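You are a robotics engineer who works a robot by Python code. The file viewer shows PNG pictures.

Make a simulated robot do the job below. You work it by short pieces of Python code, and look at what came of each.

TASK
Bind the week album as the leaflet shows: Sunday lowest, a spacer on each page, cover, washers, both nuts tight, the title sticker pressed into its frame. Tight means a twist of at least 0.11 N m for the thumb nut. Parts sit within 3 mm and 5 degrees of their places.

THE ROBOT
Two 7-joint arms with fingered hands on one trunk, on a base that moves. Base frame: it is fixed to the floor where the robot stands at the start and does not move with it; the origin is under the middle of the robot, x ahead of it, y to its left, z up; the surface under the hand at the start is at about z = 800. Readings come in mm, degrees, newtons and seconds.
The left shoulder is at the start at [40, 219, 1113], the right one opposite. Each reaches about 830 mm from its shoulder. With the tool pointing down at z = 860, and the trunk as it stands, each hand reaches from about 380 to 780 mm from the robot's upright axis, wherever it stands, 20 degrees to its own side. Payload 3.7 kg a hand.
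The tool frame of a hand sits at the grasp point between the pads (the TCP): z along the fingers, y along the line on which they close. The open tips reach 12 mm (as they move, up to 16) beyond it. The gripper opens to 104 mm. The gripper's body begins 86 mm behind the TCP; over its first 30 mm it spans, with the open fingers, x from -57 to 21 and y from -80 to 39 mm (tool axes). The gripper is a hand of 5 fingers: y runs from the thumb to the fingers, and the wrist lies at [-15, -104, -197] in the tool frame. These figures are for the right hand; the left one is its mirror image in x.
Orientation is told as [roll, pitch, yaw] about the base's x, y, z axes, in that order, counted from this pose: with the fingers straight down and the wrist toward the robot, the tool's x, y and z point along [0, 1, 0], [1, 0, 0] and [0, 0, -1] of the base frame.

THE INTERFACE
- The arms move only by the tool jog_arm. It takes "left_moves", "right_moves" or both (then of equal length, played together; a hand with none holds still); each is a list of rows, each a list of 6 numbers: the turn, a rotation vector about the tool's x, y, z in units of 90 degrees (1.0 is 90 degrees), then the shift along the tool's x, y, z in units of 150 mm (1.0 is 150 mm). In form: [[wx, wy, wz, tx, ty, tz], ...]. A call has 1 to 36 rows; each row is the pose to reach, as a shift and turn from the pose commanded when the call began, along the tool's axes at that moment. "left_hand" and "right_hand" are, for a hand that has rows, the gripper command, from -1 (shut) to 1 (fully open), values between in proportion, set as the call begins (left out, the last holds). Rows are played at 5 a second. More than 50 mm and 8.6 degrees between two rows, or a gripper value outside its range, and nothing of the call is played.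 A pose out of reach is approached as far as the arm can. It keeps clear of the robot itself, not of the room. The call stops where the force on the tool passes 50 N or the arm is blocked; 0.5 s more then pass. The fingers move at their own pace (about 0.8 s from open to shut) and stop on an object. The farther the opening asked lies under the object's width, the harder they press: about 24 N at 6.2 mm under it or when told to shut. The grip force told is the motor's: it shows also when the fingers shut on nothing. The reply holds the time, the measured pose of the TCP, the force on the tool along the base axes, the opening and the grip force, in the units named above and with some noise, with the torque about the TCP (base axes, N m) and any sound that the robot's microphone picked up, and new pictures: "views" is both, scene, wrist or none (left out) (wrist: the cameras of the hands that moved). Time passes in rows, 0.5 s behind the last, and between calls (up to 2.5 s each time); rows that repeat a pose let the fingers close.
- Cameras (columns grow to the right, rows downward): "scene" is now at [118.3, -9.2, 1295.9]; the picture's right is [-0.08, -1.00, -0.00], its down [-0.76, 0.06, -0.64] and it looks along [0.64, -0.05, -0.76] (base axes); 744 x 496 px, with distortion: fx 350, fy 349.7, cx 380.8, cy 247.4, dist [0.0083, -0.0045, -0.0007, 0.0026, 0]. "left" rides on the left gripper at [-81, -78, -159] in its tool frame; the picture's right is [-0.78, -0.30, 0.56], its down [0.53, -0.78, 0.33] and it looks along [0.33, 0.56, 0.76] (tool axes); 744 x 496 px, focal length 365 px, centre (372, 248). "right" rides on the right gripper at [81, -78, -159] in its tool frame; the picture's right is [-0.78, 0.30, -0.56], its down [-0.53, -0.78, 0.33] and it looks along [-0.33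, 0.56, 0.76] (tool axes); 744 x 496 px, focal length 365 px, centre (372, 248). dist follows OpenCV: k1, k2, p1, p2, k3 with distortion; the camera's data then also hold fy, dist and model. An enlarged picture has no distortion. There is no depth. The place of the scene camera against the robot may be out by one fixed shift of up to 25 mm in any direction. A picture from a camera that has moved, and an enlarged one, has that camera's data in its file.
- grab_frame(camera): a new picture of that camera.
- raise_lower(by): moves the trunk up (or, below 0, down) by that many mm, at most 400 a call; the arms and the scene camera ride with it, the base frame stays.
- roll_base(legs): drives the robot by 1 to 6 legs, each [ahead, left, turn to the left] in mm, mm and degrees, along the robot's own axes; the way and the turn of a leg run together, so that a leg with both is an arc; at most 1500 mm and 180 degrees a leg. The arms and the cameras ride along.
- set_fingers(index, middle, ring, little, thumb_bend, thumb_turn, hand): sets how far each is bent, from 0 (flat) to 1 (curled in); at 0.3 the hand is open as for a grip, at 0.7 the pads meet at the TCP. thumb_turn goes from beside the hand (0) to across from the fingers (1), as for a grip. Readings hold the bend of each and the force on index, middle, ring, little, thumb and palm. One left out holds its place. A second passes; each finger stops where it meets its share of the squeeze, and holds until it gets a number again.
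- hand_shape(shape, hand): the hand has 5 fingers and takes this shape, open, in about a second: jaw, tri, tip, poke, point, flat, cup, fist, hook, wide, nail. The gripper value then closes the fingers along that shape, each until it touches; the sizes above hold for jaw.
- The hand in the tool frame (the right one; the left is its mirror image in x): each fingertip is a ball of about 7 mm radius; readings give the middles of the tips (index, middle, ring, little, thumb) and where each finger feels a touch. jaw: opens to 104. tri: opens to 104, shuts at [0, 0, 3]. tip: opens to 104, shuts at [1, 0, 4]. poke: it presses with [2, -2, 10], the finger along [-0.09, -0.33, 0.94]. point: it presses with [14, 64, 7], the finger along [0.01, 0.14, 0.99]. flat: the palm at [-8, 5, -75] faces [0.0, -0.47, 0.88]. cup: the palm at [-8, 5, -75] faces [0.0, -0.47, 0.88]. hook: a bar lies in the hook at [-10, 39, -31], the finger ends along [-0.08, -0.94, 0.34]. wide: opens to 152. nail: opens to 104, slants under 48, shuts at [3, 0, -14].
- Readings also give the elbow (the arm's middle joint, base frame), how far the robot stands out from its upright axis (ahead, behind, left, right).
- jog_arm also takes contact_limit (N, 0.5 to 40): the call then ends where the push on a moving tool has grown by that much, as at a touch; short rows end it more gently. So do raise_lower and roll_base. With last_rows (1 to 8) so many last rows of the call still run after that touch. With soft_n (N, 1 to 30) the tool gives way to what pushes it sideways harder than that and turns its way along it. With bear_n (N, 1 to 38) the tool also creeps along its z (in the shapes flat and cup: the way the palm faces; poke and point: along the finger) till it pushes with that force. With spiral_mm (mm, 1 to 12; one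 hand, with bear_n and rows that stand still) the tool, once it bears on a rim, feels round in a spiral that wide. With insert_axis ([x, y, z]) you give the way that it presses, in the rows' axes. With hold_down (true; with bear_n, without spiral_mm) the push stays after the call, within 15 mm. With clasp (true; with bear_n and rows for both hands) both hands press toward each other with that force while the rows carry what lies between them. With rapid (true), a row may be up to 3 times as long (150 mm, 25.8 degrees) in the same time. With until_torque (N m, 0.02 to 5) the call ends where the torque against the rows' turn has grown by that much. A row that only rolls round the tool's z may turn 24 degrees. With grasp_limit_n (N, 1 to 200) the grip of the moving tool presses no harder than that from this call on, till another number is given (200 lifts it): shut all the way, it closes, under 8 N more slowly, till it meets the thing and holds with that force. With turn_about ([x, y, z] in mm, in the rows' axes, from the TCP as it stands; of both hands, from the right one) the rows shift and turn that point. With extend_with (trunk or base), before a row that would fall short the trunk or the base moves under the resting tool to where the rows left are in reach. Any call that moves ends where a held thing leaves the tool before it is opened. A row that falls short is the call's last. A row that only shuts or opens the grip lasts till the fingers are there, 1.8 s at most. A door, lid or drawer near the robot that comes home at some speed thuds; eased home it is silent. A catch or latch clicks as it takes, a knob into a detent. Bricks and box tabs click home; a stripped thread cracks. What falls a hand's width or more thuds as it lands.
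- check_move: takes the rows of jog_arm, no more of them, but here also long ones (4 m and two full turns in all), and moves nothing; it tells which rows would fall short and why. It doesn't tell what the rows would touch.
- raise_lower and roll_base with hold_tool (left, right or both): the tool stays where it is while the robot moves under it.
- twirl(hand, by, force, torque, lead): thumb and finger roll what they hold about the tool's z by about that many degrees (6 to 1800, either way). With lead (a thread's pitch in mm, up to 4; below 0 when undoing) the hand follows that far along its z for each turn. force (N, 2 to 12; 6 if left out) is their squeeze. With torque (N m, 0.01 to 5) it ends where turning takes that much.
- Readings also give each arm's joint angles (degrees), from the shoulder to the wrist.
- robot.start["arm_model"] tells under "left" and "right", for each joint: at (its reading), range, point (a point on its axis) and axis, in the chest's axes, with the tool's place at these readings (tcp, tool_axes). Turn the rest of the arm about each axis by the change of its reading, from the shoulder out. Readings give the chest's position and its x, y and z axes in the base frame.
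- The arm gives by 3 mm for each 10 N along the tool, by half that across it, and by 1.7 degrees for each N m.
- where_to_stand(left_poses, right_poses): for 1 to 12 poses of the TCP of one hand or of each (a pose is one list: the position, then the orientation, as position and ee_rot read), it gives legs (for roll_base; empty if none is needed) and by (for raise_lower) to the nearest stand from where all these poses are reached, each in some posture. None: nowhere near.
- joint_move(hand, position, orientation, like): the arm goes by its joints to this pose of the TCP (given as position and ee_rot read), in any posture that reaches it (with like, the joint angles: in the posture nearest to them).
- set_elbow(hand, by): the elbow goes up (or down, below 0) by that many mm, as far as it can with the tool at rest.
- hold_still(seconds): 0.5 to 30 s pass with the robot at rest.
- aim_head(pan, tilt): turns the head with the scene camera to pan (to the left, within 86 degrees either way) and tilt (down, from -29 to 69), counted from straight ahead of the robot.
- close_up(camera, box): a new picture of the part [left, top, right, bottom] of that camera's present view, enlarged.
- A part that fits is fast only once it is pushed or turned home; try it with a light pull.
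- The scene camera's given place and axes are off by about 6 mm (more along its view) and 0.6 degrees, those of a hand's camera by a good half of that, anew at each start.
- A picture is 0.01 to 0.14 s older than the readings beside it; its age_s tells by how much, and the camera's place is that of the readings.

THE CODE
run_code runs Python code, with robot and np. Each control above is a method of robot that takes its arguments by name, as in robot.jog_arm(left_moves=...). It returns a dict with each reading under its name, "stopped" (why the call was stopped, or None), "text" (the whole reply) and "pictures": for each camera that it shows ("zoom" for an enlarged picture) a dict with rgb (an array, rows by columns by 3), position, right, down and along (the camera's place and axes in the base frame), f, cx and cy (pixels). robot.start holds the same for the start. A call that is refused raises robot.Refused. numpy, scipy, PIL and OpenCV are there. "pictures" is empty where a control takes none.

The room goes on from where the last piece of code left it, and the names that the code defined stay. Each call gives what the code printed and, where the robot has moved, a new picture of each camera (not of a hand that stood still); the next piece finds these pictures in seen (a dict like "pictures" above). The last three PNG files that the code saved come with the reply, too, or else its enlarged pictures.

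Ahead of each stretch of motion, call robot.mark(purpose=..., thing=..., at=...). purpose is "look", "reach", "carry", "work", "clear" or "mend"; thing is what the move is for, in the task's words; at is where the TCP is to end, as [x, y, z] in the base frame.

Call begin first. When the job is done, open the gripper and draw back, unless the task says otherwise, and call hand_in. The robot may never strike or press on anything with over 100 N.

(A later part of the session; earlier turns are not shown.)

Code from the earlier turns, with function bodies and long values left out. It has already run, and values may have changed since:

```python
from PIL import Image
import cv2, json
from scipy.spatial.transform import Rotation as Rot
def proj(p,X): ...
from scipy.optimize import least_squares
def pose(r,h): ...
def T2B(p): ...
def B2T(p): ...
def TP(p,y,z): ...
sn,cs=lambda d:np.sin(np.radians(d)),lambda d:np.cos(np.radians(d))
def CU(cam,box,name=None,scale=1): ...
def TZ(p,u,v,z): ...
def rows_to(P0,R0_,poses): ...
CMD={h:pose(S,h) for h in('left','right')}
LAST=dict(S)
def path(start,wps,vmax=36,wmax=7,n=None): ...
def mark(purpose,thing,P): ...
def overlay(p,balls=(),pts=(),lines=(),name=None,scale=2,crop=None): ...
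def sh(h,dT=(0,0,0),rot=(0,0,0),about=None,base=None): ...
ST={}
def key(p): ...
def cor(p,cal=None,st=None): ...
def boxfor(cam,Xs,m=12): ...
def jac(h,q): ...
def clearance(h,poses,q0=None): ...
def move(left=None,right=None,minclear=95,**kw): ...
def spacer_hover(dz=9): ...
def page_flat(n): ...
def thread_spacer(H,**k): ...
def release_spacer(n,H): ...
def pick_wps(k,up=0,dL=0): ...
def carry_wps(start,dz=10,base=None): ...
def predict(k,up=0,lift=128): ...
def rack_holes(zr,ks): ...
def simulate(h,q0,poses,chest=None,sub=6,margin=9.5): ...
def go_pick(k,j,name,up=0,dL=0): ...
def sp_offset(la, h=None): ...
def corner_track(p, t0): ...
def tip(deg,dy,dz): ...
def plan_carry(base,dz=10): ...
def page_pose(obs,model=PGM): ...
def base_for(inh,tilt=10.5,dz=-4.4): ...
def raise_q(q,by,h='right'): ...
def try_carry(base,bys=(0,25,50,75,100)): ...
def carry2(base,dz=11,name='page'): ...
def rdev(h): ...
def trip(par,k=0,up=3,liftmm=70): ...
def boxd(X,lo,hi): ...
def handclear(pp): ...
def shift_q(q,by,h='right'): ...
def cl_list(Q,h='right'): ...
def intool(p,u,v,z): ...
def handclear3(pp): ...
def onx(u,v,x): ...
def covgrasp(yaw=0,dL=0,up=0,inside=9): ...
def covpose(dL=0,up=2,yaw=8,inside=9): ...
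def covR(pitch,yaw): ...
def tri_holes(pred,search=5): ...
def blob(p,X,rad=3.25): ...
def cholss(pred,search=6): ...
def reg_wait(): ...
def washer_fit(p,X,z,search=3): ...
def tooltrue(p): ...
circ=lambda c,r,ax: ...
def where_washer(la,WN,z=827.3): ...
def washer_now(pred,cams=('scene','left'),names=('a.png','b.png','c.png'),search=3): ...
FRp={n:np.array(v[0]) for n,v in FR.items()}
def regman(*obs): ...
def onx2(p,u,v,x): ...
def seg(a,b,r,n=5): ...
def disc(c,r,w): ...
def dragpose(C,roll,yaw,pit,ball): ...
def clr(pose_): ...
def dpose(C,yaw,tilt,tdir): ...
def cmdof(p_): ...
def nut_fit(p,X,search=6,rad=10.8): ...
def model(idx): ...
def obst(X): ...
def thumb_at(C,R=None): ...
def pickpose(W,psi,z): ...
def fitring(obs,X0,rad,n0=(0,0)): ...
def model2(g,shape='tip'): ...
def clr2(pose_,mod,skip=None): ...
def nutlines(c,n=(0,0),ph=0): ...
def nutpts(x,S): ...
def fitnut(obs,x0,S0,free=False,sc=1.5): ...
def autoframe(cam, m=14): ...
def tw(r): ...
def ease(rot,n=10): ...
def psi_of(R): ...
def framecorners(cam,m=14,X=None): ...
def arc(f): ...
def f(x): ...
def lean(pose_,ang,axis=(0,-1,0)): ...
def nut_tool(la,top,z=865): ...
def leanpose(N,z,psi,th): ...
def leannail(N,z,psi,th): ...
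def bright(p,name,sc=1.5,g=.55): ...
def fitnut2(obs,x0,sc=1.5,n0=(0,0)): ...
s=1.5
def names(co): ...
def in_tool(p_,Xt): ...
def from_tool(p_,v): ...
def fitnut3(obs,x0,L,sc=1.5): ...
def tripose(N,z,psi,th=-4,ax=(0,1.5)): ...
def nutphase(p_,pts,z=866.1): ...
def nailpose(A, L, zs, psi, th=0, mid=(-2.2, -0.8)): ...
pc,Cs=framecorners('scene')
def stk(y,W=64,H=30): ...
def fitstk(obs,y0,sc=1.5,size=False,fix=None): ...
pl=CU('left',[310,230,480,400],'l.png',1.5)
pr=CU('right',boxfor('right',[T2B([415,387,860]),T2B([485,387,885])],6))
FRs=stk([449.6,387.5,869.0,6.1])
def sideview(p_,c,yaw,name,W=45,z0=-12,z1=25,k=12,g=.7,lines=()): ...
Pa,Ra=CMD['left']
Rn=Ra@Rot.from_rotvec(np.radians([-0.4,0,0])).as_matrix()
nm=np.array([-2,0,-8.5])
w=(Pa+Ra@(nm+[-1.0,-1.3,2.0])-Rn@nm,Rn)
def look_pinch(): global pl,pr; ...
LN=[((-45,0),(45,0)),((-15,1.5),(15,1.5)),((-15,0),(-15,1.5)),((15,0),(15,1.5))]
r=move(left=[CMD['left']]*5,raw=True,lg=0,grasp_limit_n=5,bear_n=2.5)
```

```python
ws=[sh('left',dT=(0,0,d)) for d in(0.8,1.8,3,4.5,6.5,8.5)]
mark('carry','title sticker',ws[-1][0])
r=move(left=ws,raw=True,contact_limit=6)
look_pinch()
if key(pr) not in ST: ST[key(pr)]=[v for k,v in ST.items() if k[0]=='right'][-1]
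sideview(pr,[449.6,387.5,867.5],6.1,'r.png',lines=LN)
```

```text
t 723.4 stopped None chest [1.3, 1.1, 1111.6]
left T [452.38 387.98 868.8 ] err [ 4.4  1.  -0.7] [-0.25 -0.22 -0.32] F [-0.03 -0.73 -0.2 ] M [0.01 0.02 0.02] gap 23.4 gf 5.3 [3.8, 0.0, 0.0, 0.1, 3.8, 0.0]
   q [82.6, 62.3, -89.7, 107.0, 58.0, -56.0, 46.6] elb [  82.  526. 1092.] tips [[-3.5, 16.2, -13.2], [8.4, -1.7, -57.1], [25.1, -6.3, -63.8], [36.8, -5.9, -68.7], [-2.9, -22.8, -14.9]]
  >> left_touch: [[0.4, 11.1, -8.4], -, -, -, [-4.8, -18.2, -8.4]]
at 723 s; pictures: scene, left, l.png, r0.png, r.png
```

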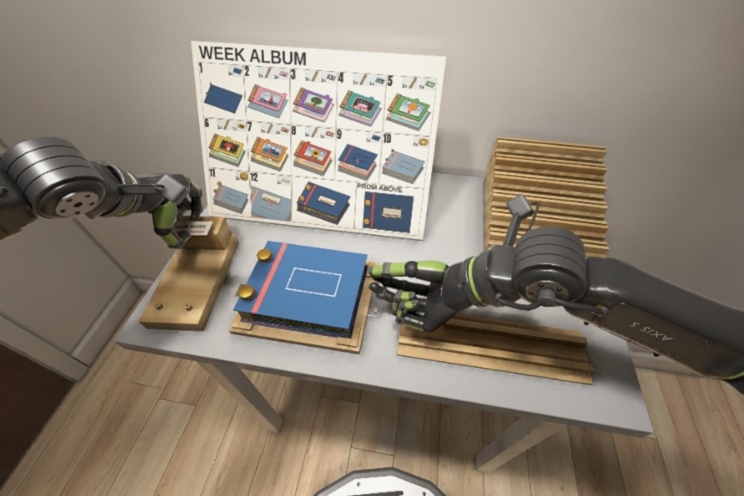

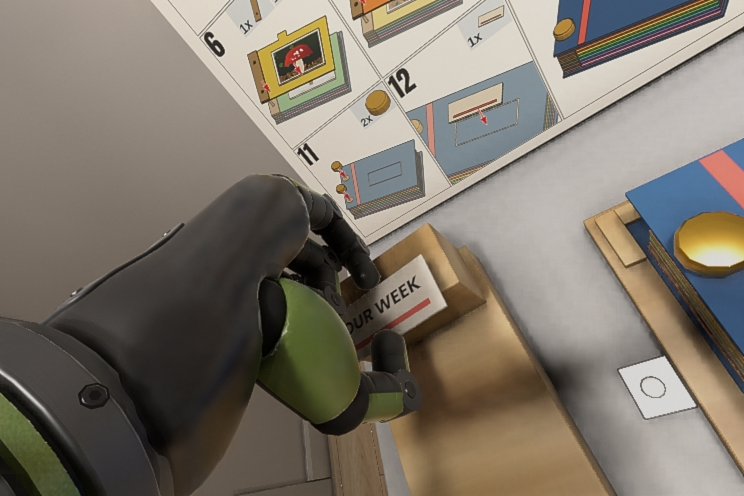

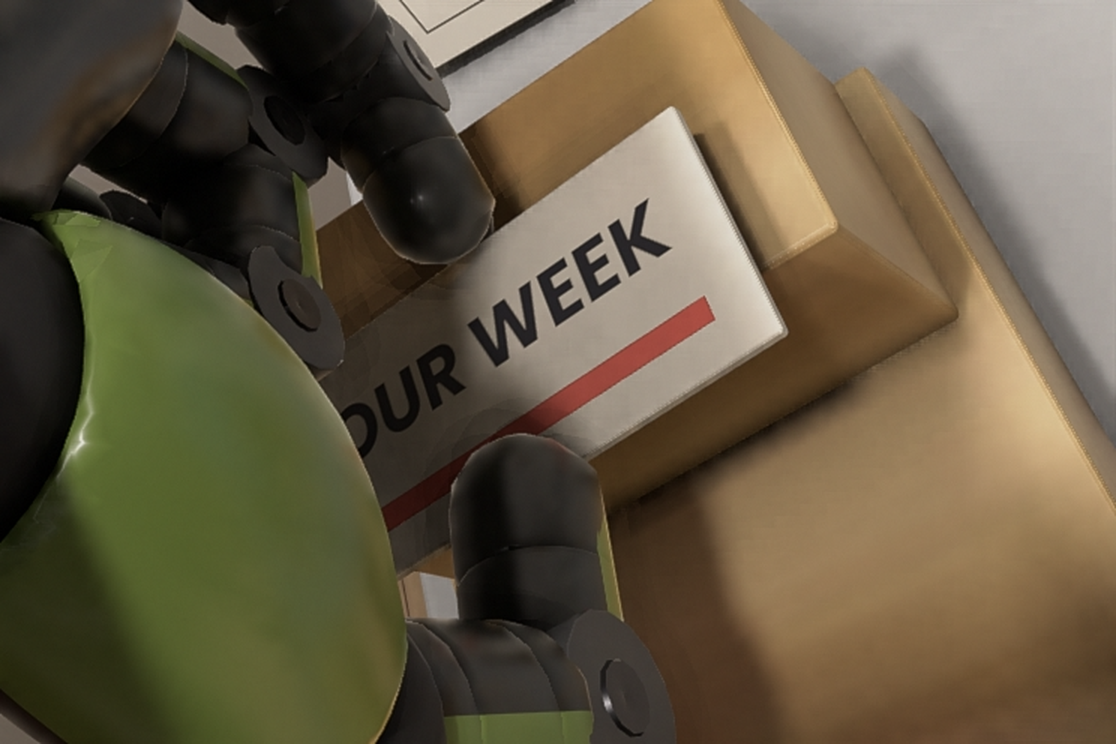

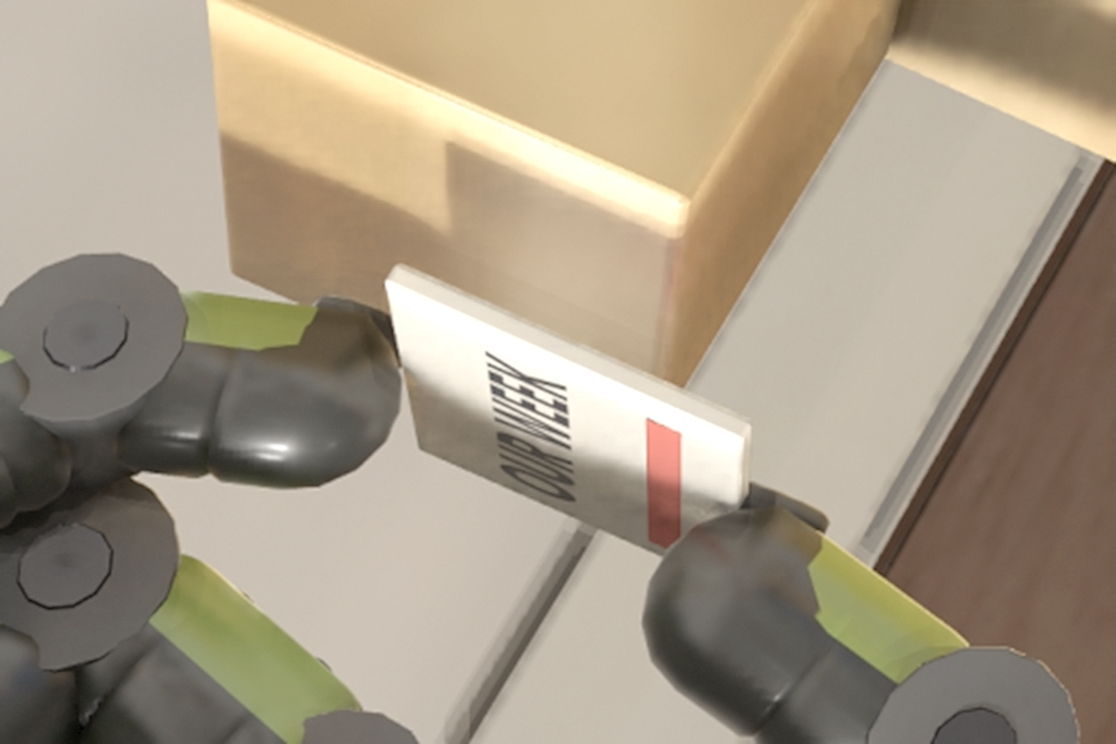

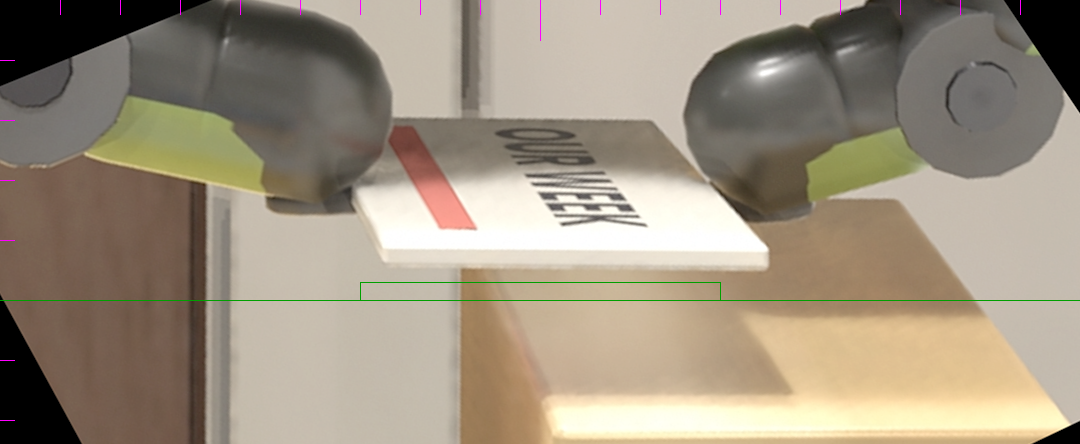

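```python
for k_,c_ in zip(['fTL','fTR','fBR','fBL'],Cs): FRp[k_]=TZ(pc,*c_,853.6)
FC=np.mean([FRp[k] for k in ['fTL','fTR','fBR','fBL']],0);print(FC)
off=T2B([3.0,1.8,-1.0])
def cmdnail(A,L,z,psi,th=-0.5):
    w_=nailpose(A,L,z,psi,th,mid=(-2.3,-3.5));return (w_[0]-off,w_[1])
ws=[cmdnail(445,365,885,96),cmdnail(417,262,886,92.5),cmdnail(397,180,872,89.5),cmdnail(FC[0],FC[1],862,89.0)]
print(B2T(CMD['left'][0]),[B2T(w_[0]) for w_ in ws])
move(left=ws,vmax=18,check=True)
mark('carry','title sticker',ws[-1][0])
r=move(left=ws,vmax=18)
pl=CU('left',[310,230,480,400],'l.png',1.5)
pr=CU('right',[255,255,365,345],'r.png',1.5)
ps=CU('scene',[270,250,350,310],'s.png',1.5)
```

```text
[394.6  167.94 853.6 ]
[447.99 386.98 869.5 ] [array([445.31, 365.86, 877.53]), array([417.47, 262.65, 878.53]), array([397.59, 180.47, 864.53]), array([395.21, 168.38, 854.53])]
15 every row is in reach
left fingertips at the last pose, as now bent (base frame): [[442.0, 64.0, 867.0], [427.0, 80.0, 911.0], [427.0, 97.0, 918.0], [430.0, 109.0, 923.0], [404.0, 75.0, 869.0]]
t 727.6 stopped None chest [0.4, 0.2, 1111.2]
left T [398.95 168.89 854.4 ] err [ 3.74  0.51 -0.13] [-0.1  0.1 -0.1] F [ 0.29  0.07 -0.2 ] M [ 0.01 -0.04  0.01] gap 8.5 gf 4.8 [4.3, 0.1, 0.0, 0.0, 9.7, 0.1]
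   q [80.1, 39.2, -91.9, 126.2, 42.5, -77.8, 77.4] elb [ 188.  463. 1066.] tips [[-3.3, 9.3, -14.1], [8.4, -1.7, -57.1], [25.6, -4.8, -63.5], [36.8, -5.9, -68.7], [-4.7, -14.7, -15.3]]
  >> left_touch: [[-3.8, 4.3, -9.0], -, -, -, [-4.0, -14.0, -9.5]]
at 728 s; pictures: scene, left, l.png, r.png, s.png
```

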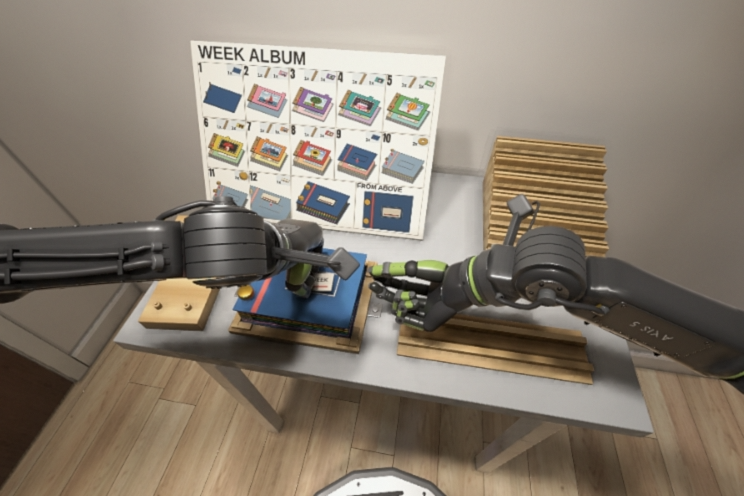

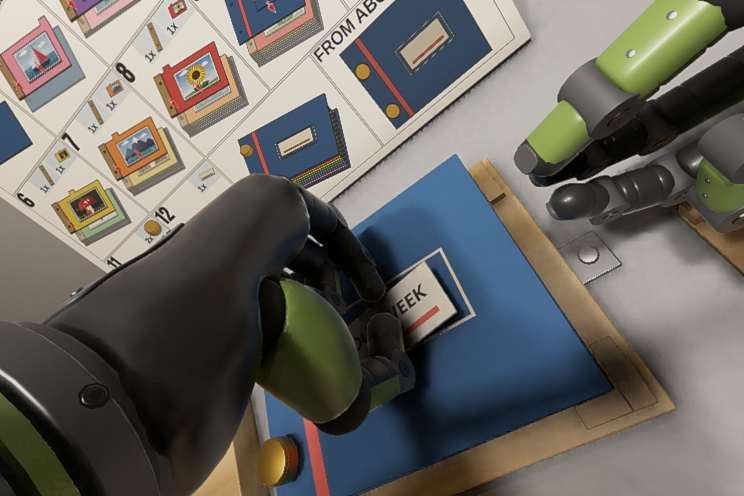

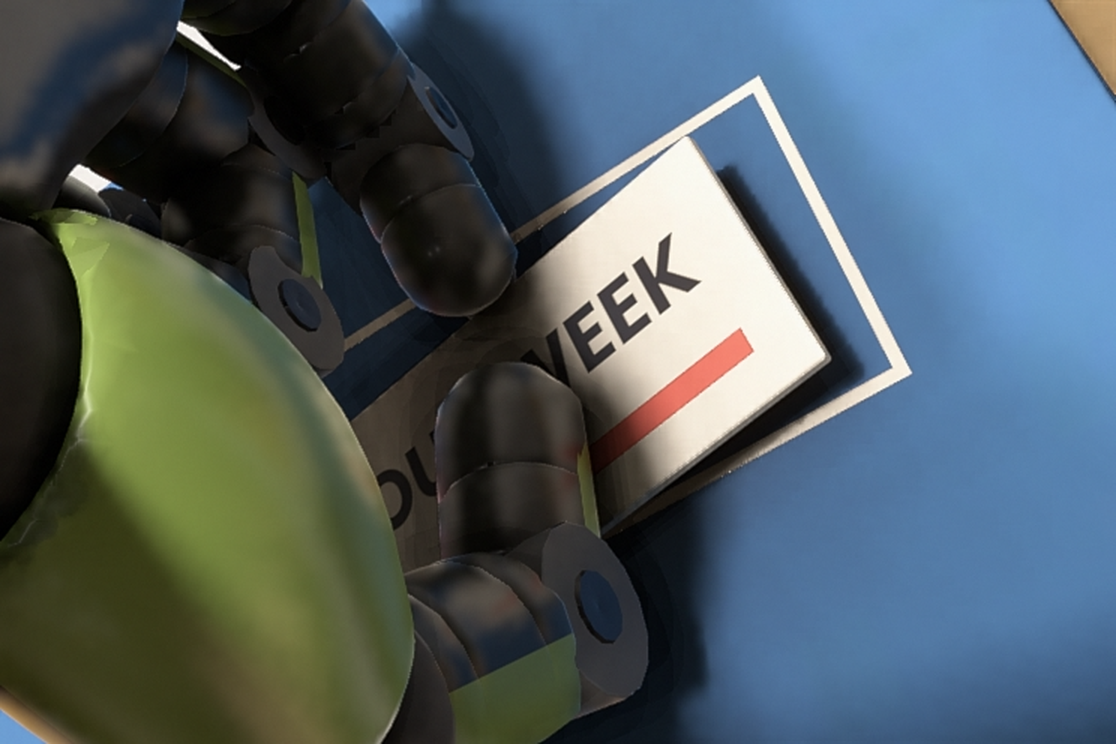

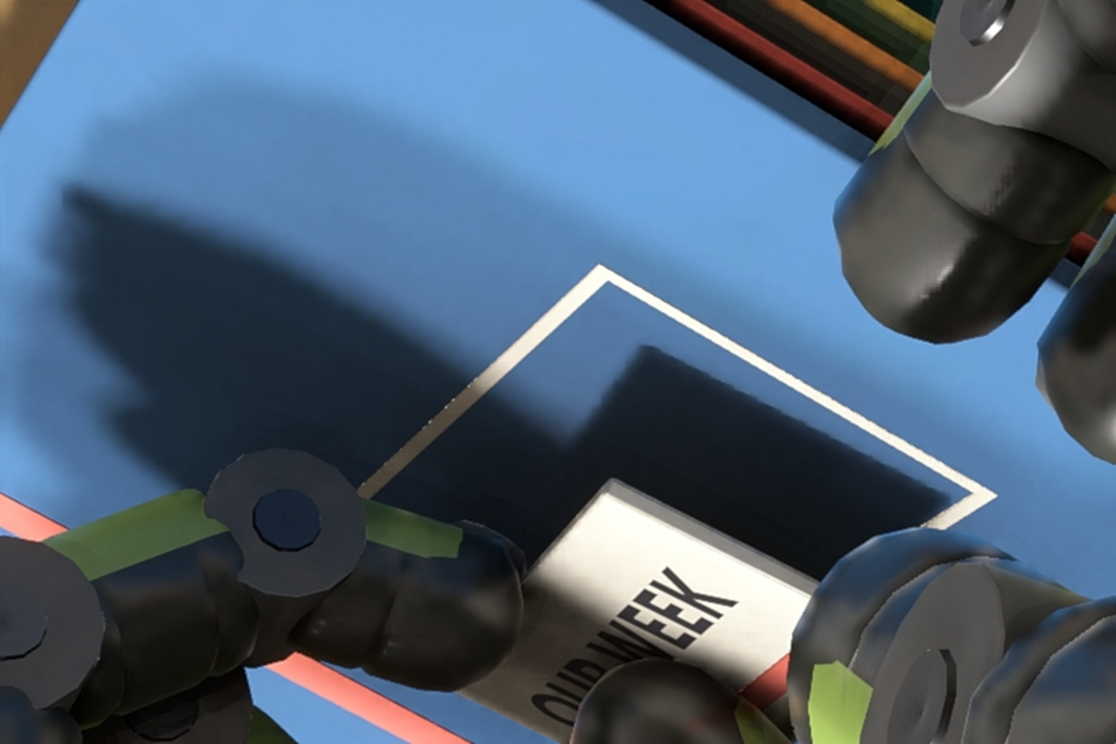

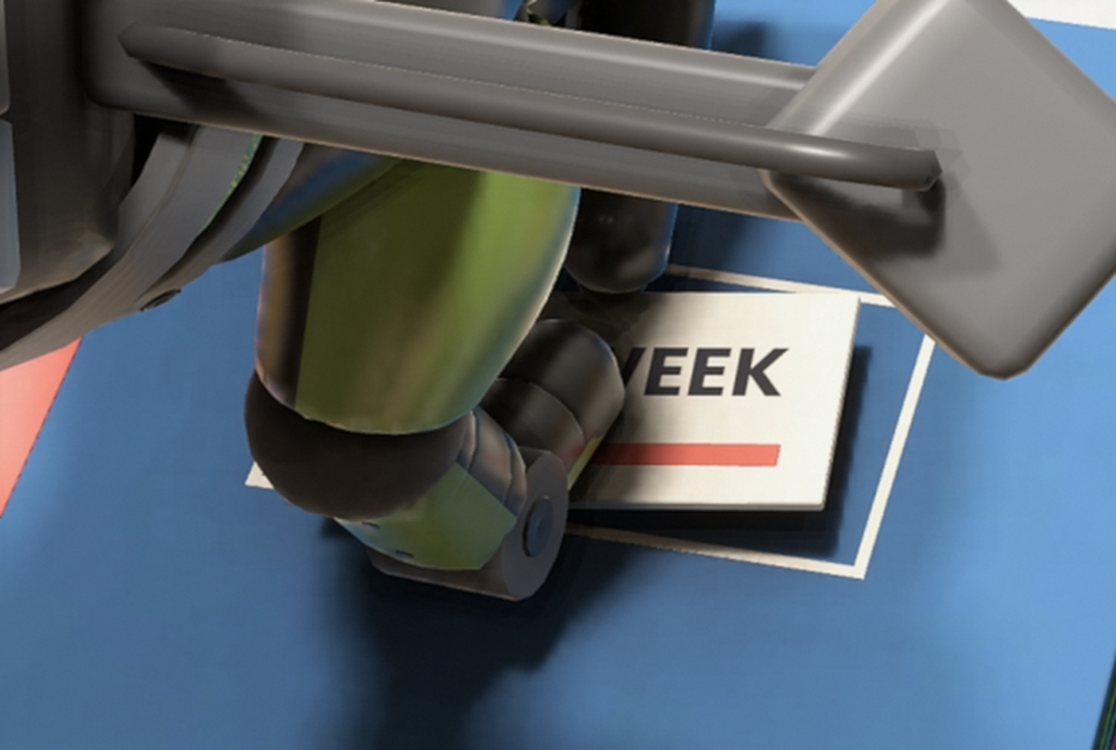

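```python
pr2=CU('right',[270,300,360,385]);bright(pr2,'r.png',g=.6)
pl2=CU('left',[340,285,440,385]);bright(pl2,'l.png',g=.5)
ps2=CU('scene',[282,268,340,302]);bright(ps2,'s.png',g=.55)
```

```text
at 728 s; pictures: r.png, l.png, s.png
```

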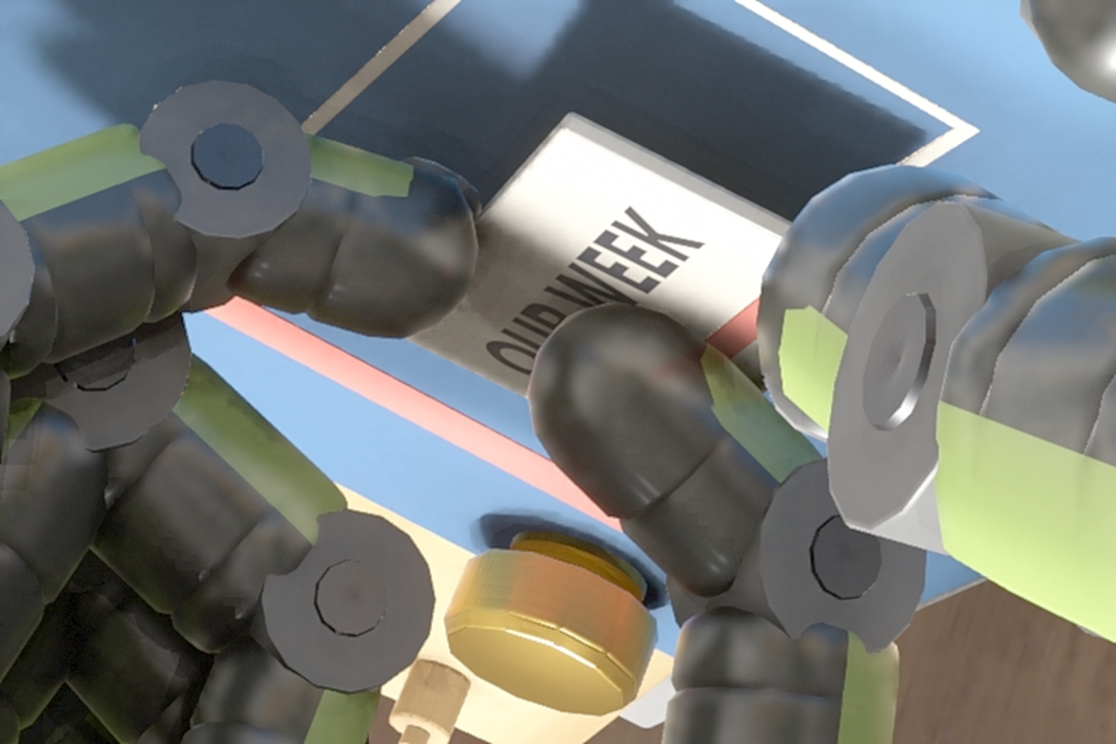

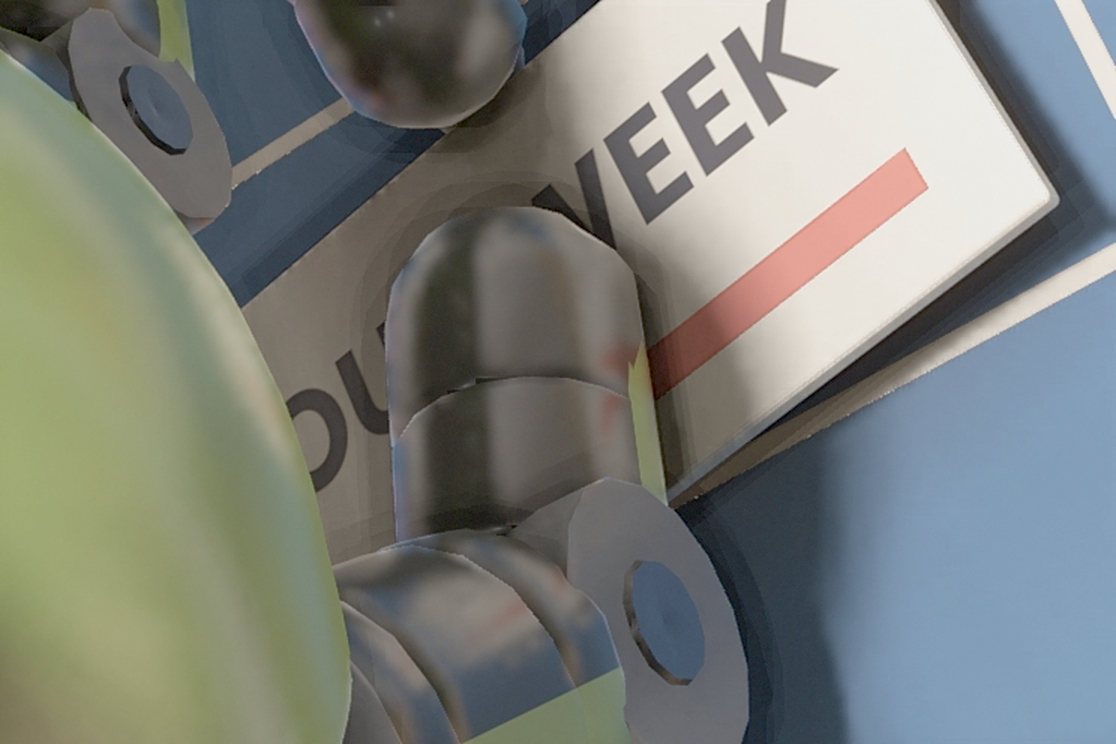

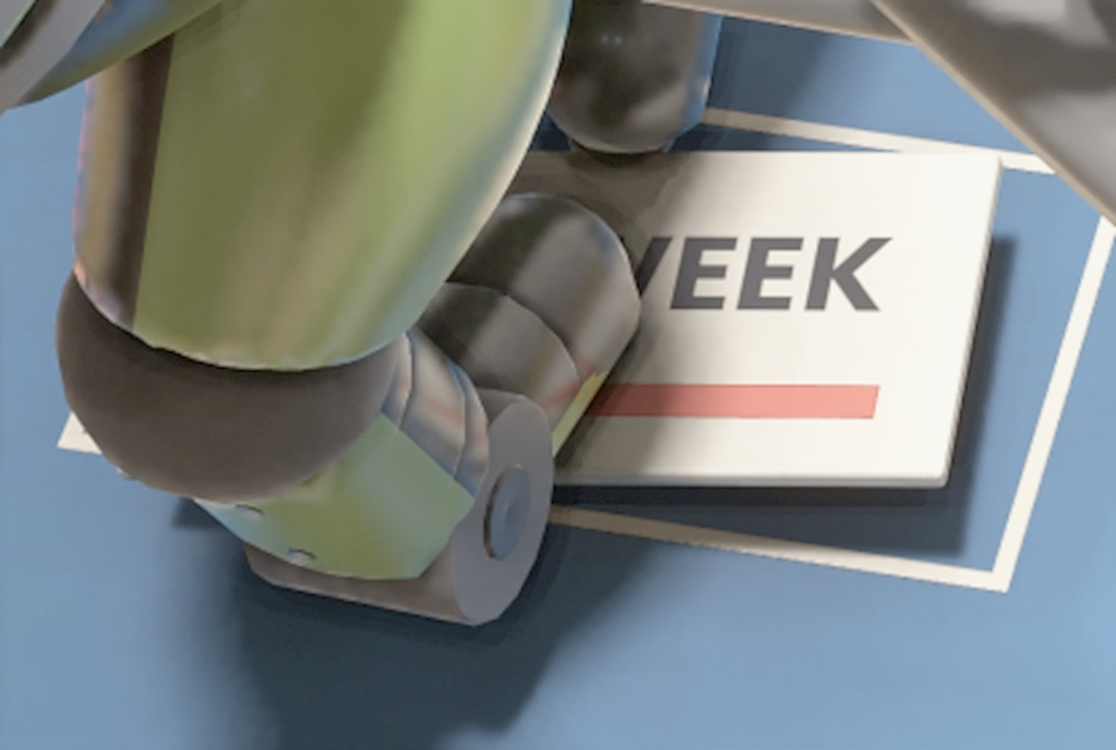

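```python
Hm,_=cv2.findHomography(np.array([(699,194),(806,397),(386,622),(322,424)],float),np.array([[15,-32],[-15,-32],[-15,32],[15,32]],float))
def hs(u,v): z=Hm@[u,v,1];return z[:2]/z[2]
SF={'FR':(15,-32),'NR':(-15,-32),'NL':(-15,32),'FL':(15,32),'rTR':hs(734,362),'rBR':hs(742,384),'rTL':hs(400,548),'rBL':hs(407,569),'kB':hs(699,322),'kT':hs(680,273)}
print({k:np.round(v,1) for k,v in SF.items()})
def spt(y,k):
    v=SF[k] if isinstance(k,str) else k
    return np.array(y[:3])+Rot.from_euler('xyz',[y[4],y[5],y[3]],degrees=True).apply([v[0],v[1],0])
def fit6(obs,y0,flat=False):
    def f(y):
        if flat: y=np.r_[y,0,0]
        o=[]
        for p_,k,u,v in obs:
            q=cor(p_);ppm=q['f']/np.linalg.norm(T2B(y[:3])-q['position']);uv=np.array([u,v])/1.5
            if '-' in k:
                a_,b_=[proj(q,T2B(spt(y,j))) for j in k.split('-')];t=(b_-a_)/np.linalg.norm(b_-a_);o.append((t[0]*(uv-a_)[1]-t[1]*(uv-a_)[0])/ppm)
            else: o+=list((proj(q,T2B(spt(y,k)))-uv)/ppm)
        return np.array(o)
    b=least_squares(f,y0[:4] if flat else y0,loss='soft_l1',f_scale=.2);print('sticker A,L,z,yaw,rollA,pitchL',b.x.round(2),'rms',np.sqrt((b.fun**2).mean()).round(2),'off',(b.x[:3]-FC).round(2));return b.x
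regman((pl,'fTR',759/s,75/s),(pl,'fBR',912/s,374/s))
regman((pr,'fTR',600/s,264/s),(pr,'fBR',998/s,496/s))
regman((ps2,'fBR',1009/s,592/s),(ps2,'fBL',58/s,447/s))
obs=[(pl,'FR',689,137),(pl,'NR',827,356),(pl,'rTR',741,328),(pl,'rBR',753,351),(pl,'kB',700,283),(pl,'kT',674,233),(pl,'FR-FL',352,420),(pl,'FR-FL',520,277),
(ps2,'FR',998,156),(ps2,'NR',944,476),(ps2,'rTR',879,386),(ps2,'rBR',874,418),(ps2,'kB',882,310),(ps2,'FR-FL',530,154),(ps2,'NR-NL',560,475),
(pr2,'FR',566,126),(pr2,'kB',705,245),(pr2,'kT',637,207),(pr2,'FL-NL',415,341),(pr2,'FL-NL',525,398),(pr2,'FR-FL',482,217)]
ys=fit6(obs,[394,168,863,0,0,0])
for p_,nm in((pl,'l.png'),(pr2,'r.png')): overlay(p_,lines=[T2B(np.array([spt(ys,k) for k in('FR','NR','NL','FL','FR')])),T2B(np.array([FRp[k] for k in ['fTL','fTR','fBR','fBL','fTL']]))],name=nm,scale=1.5)
print(in_tool(pl,ys[:3]),B2T(from_tool(pl,[0,0,0])))
Pr_,Rr_=pose(LAST,'right');print(B2T(Pr_),[B2T(Rr_[:,i]) for i in range(3)],LAST['right_joint angles'],B2T(LAST['right_elbow']))
```

```text
{'FR': array([ 15, -32]), 'NR': array([-15, -32]), 'NL': array([-15,  32]), 'FL': array([15, 32]), 'rTR': array([ -6.9, -26.2]), 'rBR': array([ -9.9, -25.8]), 'rTL': array([-7. , 26.4]), 'rBL': array([-10. ,  26.4]), 'kB': array([ -0.2, -24.5]), 'kT': array([  6.9, -25.1])}
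left reg [-0.13  0.31  0.69 -0.07 -0.02  0.01] [0.2 0.2]
right reg [-0.64  0.14 -1.11 -0.07 -0.09 -0.02] [0.3 0.3]
scene reg [-0.01  0.14 -0.1  -0.01 -0.   -0.  ] [0.2 0.2]
sticker A,L,z,yaw,rollA,pitchL [386.14 166.88 865.82   5.36  -4.46   1.67] rms 0.22 off [-8.46 -1.06 12.22]
[ -4.46 -10.74 -11.28] [396.99 171.15 854.57]
[397.46  67.76 884.4 ] [array([ 0.99, -0.11,  0.05]), array([ 0.04, -0.09, -1.  ]), array([ 0.12,  0.99, -0.09])] [37.1, 49.4, -52.7, 129.6, -117.5, 55.9, -5.9] [ 279.85 -394.75  942.9 ]
at 728 s; pictures: l.png, r.png
```

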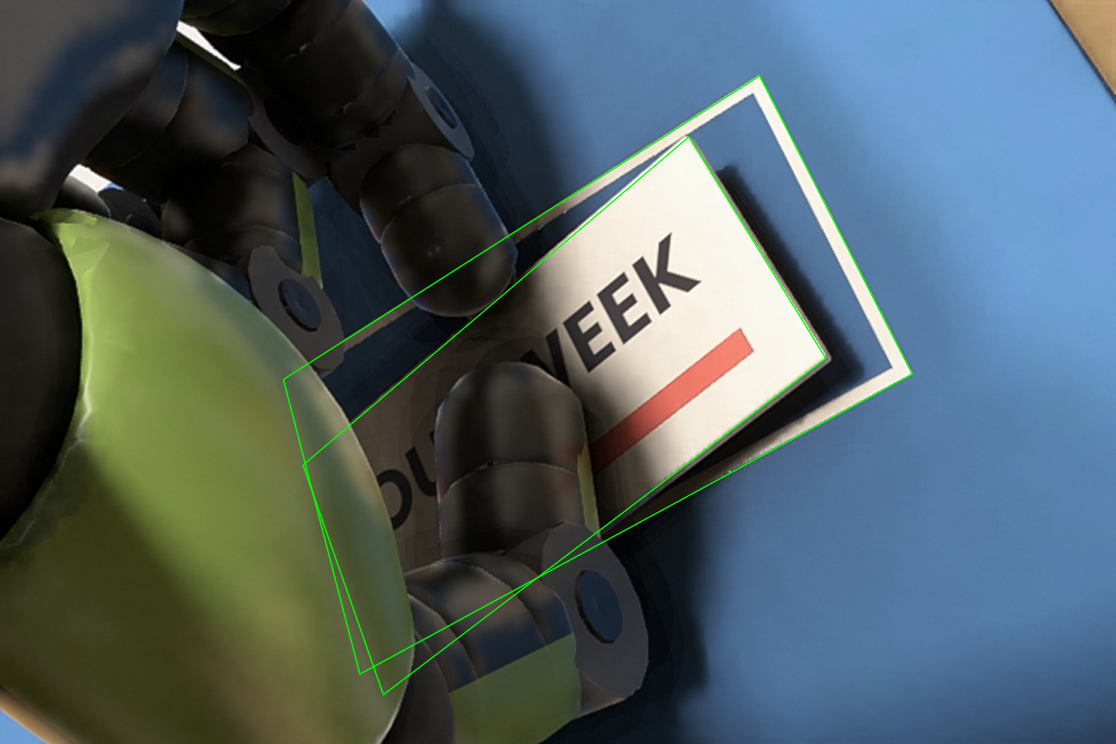

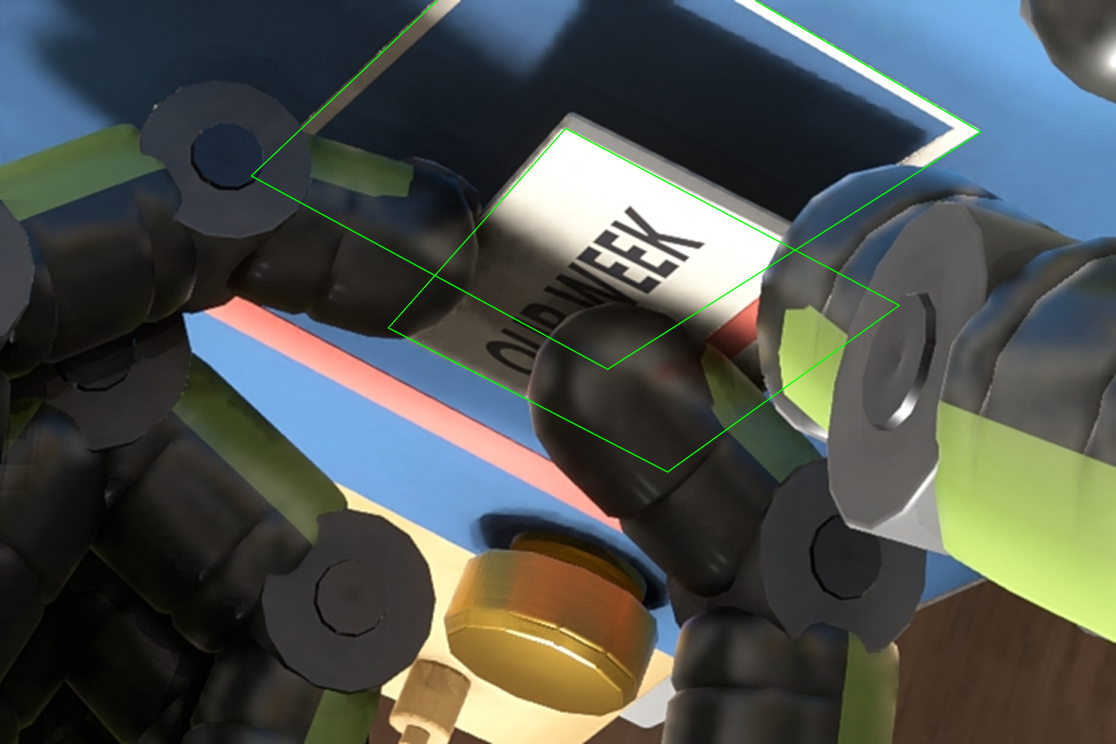

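```python
def rpress(A,L,z,pitch,yaw,g):
    zt=np.array([-sn(yaw)*cs(pitch),cs(yaw)*cs(pitch),-sn(pitch)]);yt=np.array([sn(yaw)*sn(pitch),-cs(yaw)*sn(pitch),-cs(pitch)])
    P_,R_=TP([A,L,z+7.3],yt,zt);return (P_-R_@np.array([-0.2,g/2+6.5,4.3]),R_)
for pitch,yaw in((28,0),(28,8),(32,8),(28,15)):
    w=rpress(FC[0],FC[1]-25,855.3,pitch,yaw,20);w1=rpress(FC[0],FC[1]-45,872,pitch-4,yaw,20)
    pp=path(CMD['right'],[w1,w]);c,Q,E=clearance('right',pp)
    print(pitch,yaw,round(c),np.round(Q[-1]),np.round(E[-1]),'x',B2T(w[1][:,0]),'cam',B2T(w[0]+w[1]@[81,-78,-159]).round(),'wrist',B2T(w[0]+w[1]@[-15,-104,-197]).round())
    print(robot.check_move(right_moves=rows_to(*CMD['right'],[w1,w]))['text'])
```

```text
28 0 157 [  59.   25.  -64.  113. -113.   85.    1.] [ 368. -255.  969.] x [ 1. -0.  0.] cam [ 476.   43. 1023.] wrist [ 380.   22. 1063.]
every row is in reach
right fingertips at the last pose, as now bent (base frame): [[431.0, 44.0, 868.0], [414.0, 49.0, 868.0], [388.0, 11.0, 913.0], [376.0, 8.0, 917.0], [426.0, 57.0, 891.0]]
28 8 160 [  61.   26.  -65.  110. -108.   84.   -9.] [ 371. -258.  976.] x [ 0.99  0.14 -0.  ] cam [ 489.   55. 1023.] wrist [ 397.   21. 1063.]
every row is in reach
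right fingertips at the last pose, as now bent (base frame): [[431.0, 45.0, 868.0], [414.0, 47.0, 868.0], [393.0, 6.0, 913.0], [382.0, 2.0, 917.0], [424.0, 58.0, 891.0]]
32 8 160 [  63.   23.  -66.  109. -108.   88.   -7.] [ 377. -244.  984.] x [ 0.99  0.14 -0.  ] cam [ 487.   67. 1029.] wrist [ 395.   35. 1071.]
every row is in reach
right fingertips at the last pose, as now bent (base frame): [[432.0, 46.0, 868.0], [414.0, 48.0, 868.0], [394.0, 10.0, 916.0], [382.0, 6.0, 920.0], [424.0, 60.0, 890.0]]
28 15 161 [  62.   26.  -65.  107. -103.   84.  -18.] [ 374. -257.  982.] x [0.97 0.26 0.  ] cam [ 499.   68. 1023.] wrist [ 412.   22. 1063.]
every row is in reach
right fingertips at the last pose, as now bent (base frame): [[431.0, 47.0, 868.0], [413.0, 46.0, 868.0], [398.0, 3.0, 913.0], [387.0, -3.0, 917.0], [422.0, 58.0, 891.0]]
at 728 s; pictures: scene
```

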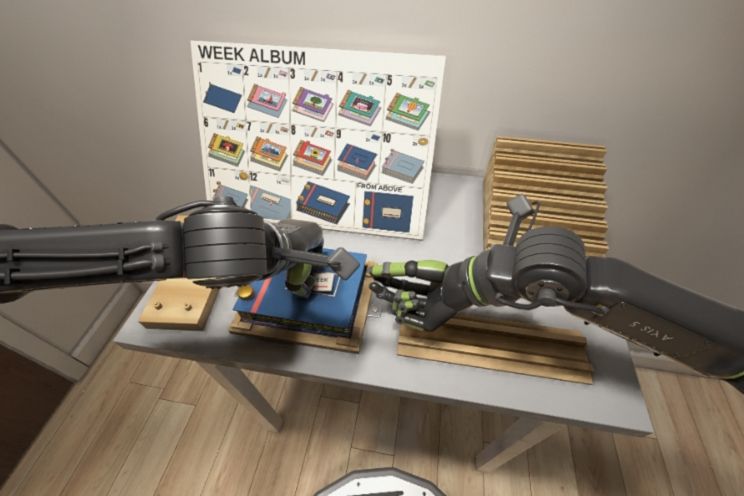

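```python
def stk_about(p_,y):  # sticker centre in the commanded frame
    return CMD['left'][0]+CMD['left'][1]@in_tool(p_,y[:3])
w=sh('left',dT=(FC[0]-ys[0]+3.2,FC[1]-ys[1],859.7-ys[2]),rot=(0,0,-0.9-ys[3]),about=stk_about(pl,ys))
mark('carry','title sticker',w[0])
r=move(left=[w],lg=15,vmax=4,wmax=2,contact_limit=2)
def look_st():
    global pl,pr,ps,pr2
    pl=CU('left',[330,230,500,380],'l.png',1.5)
    pr=CU('right',[262,268,372,362]);bright(pr,'r.png',g=.75)
    ps=CU('scene',[282,262,346,304]);bright(ps,'s.png',g=.7)
look_st()
```

```text
t 729.1 stopped None chest [0.4, 0.2, 1111.2]
left T [410.72 170.01 846.2 ] err [ 3.45  1.78 -2.21] [-0.31 -0.06 -0.14] F [-0.36  0.22  0.  ] M [ 0.    0.   -0.01] gap 16.1 gf 0.0 [0.0, 0.1, 0.0, 0.0, 9.3, 0.0]
   q [79.6, 40.3, -92.4, 123.0, 43.5, -70.5, 69.4] elb [ 185.  468. 1064.] tips [[-2.7, 14.8, -13.6], [8.9, -3.2, -47.8], [25.1, -7.0, -54.8], [36.4, -8.8, -62.0], [-2.2, -15.9, -14.8]]
  >> left_touch: [-, -, -, -, [-4.3, -16.4, -8.7]]
at 729 s; pictures: scene, left, l.png, r.png, s.png
```

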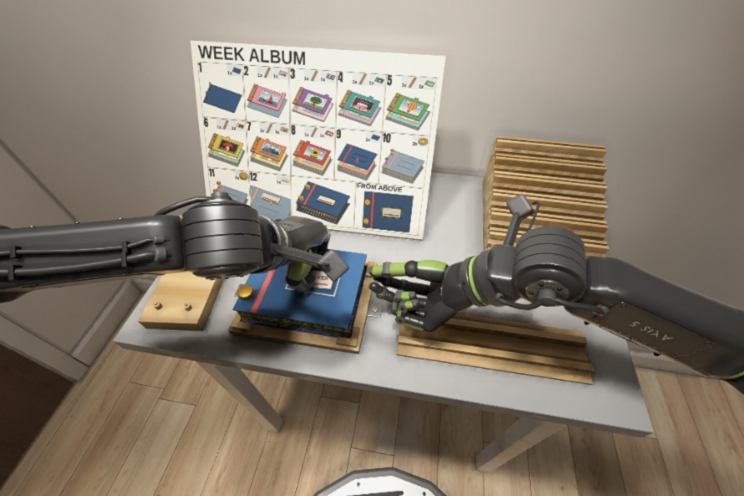

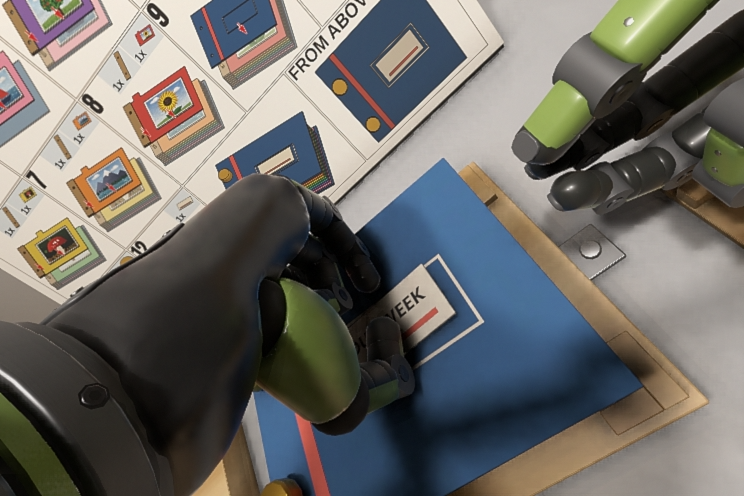

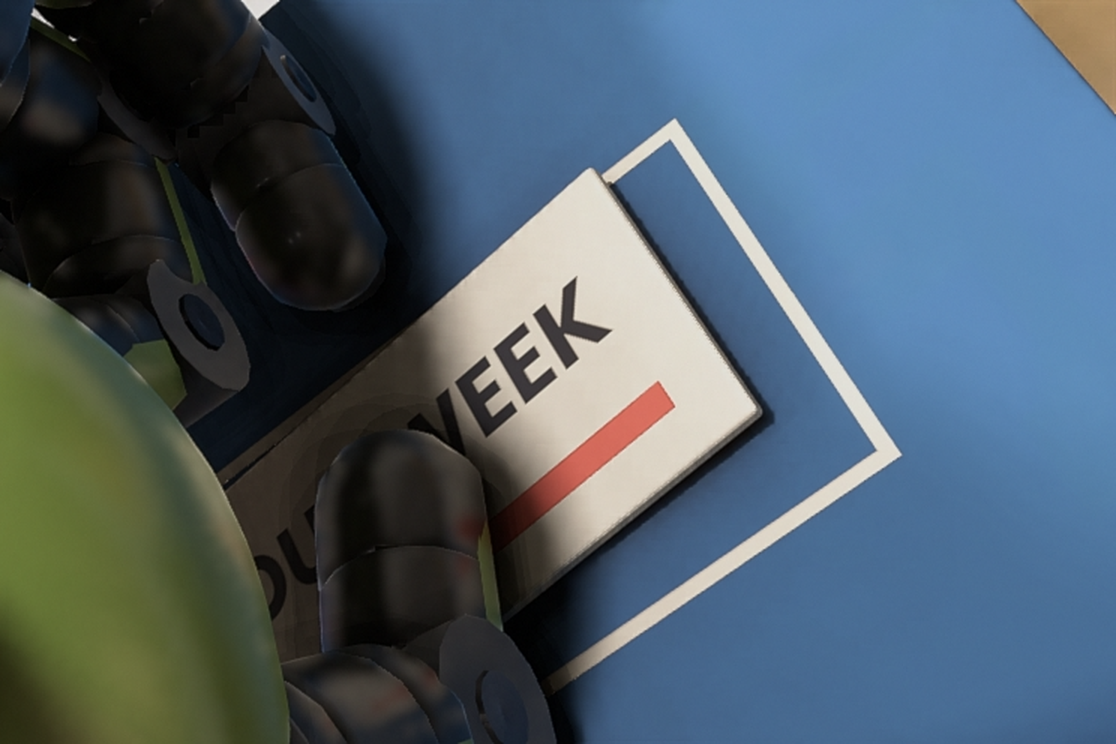

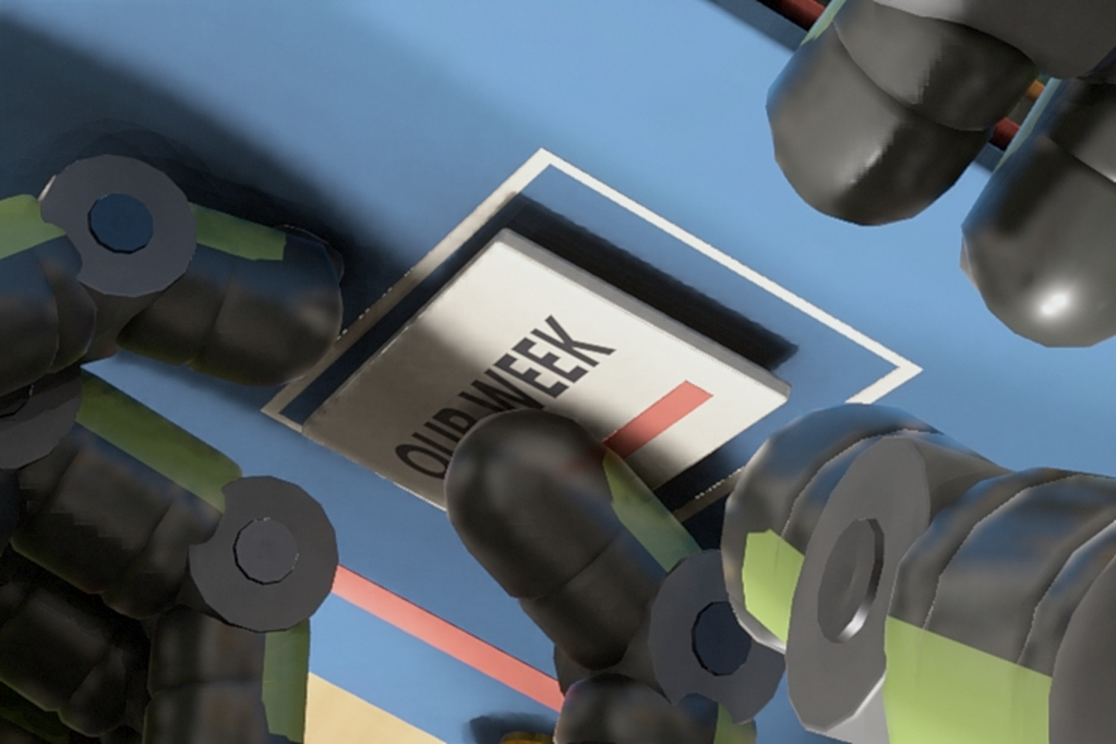

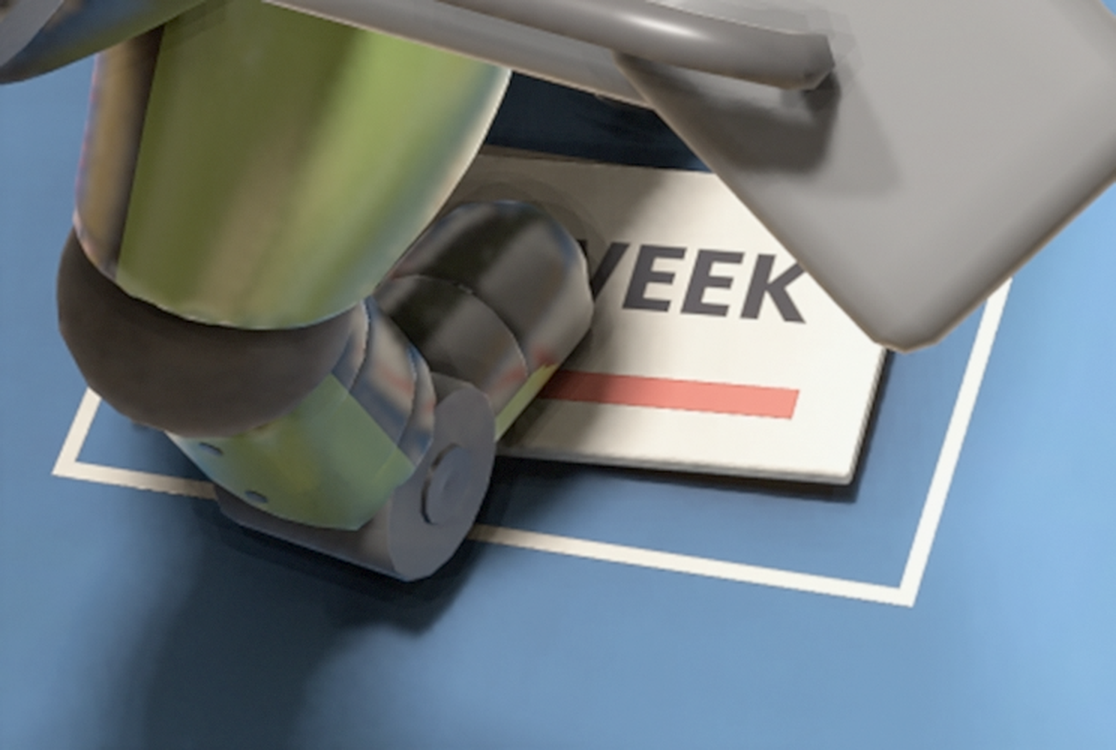

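```python
regman((pl,'fTR',675/s,118/s),(pl,'fBR',902/s,455/s))
regman((pr,'fTR',542/s,147/s),(pr,'fBR',923/s,370/s),(pr,'fTL',260/s,411/s))
regman((ps,'fBR',913/s,606/s),(ps,'fBL',52/s,474/s))
obs=[(pl,'FR',590,168),(pl,'NR',760,412),(pl,'rTR',659,381),(pl,'rBR',676,406),(pl,'kB',612,331),(pl,'kT',577,277),(pl,'FR-FL',228,490),(pl,'FR-FL',420,318),
(ps,'NR',848,474),(ps,'rTR',799,390),(ps,'rBR',793,420),(ps,'kB',806,323),(ps,'FR-FL',700,172),(ps,'NR-NL',510,448),
(pr,'FR',500,240),(pr,'NR',786,399),(pr,'kB',614,351),(pr,'kT',551,316),(pr,'FL',304,434),(pr,'FL-NL',440,507),(pr,'rTR',686,381),(pr,'rBR',713,395)]
ys=fit6(obs,[394,168,860,0,0,0]);print(in_tool(pl,ys[:3]))
print([spt(ys,k).round(1) for k in('FR','NR','NL','FL')])
for p_,nm in((pl,'l.png'),(pr,'r.png')): overlay(p_,lines=[T2B(np.array([spt(ys,k) for k in('FR','NR','NL','FL','FR')])),T2B(np.array([FRp[k] for k in ['fTL','fTR','fBR','fBL','fTL']]))],name=nm,scale=1.5)
```

```text
left reg [ 0.83  0.4   0.05 -0.09  0.07 -0.06] [0.2 0.1]
right reg [-1.47  0.69 -0.62  0.    0.08 -0.04] [0.6 0.4 0.4]
scene reg [ 0.05  0.15 -0.13 -0.01 -0.   -0.01] [0.5 0.5]
sticker A,L,z,yaw,rollA,pitchL [396.61 169.68 857.29   1.48  -3.37  -0.  ] rms 0.21 off [2.01 1.74 3.69]
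[ -3.02 -11.88 -10.83]
[array([412.4, 138.1, 859.2]), array([382.4, 137.4, 859.2]), array([380.8, 201.2, 855.4]), array([410.8, 202. , 855.4])]
at 729 s; pictures: l.png, r.png
```

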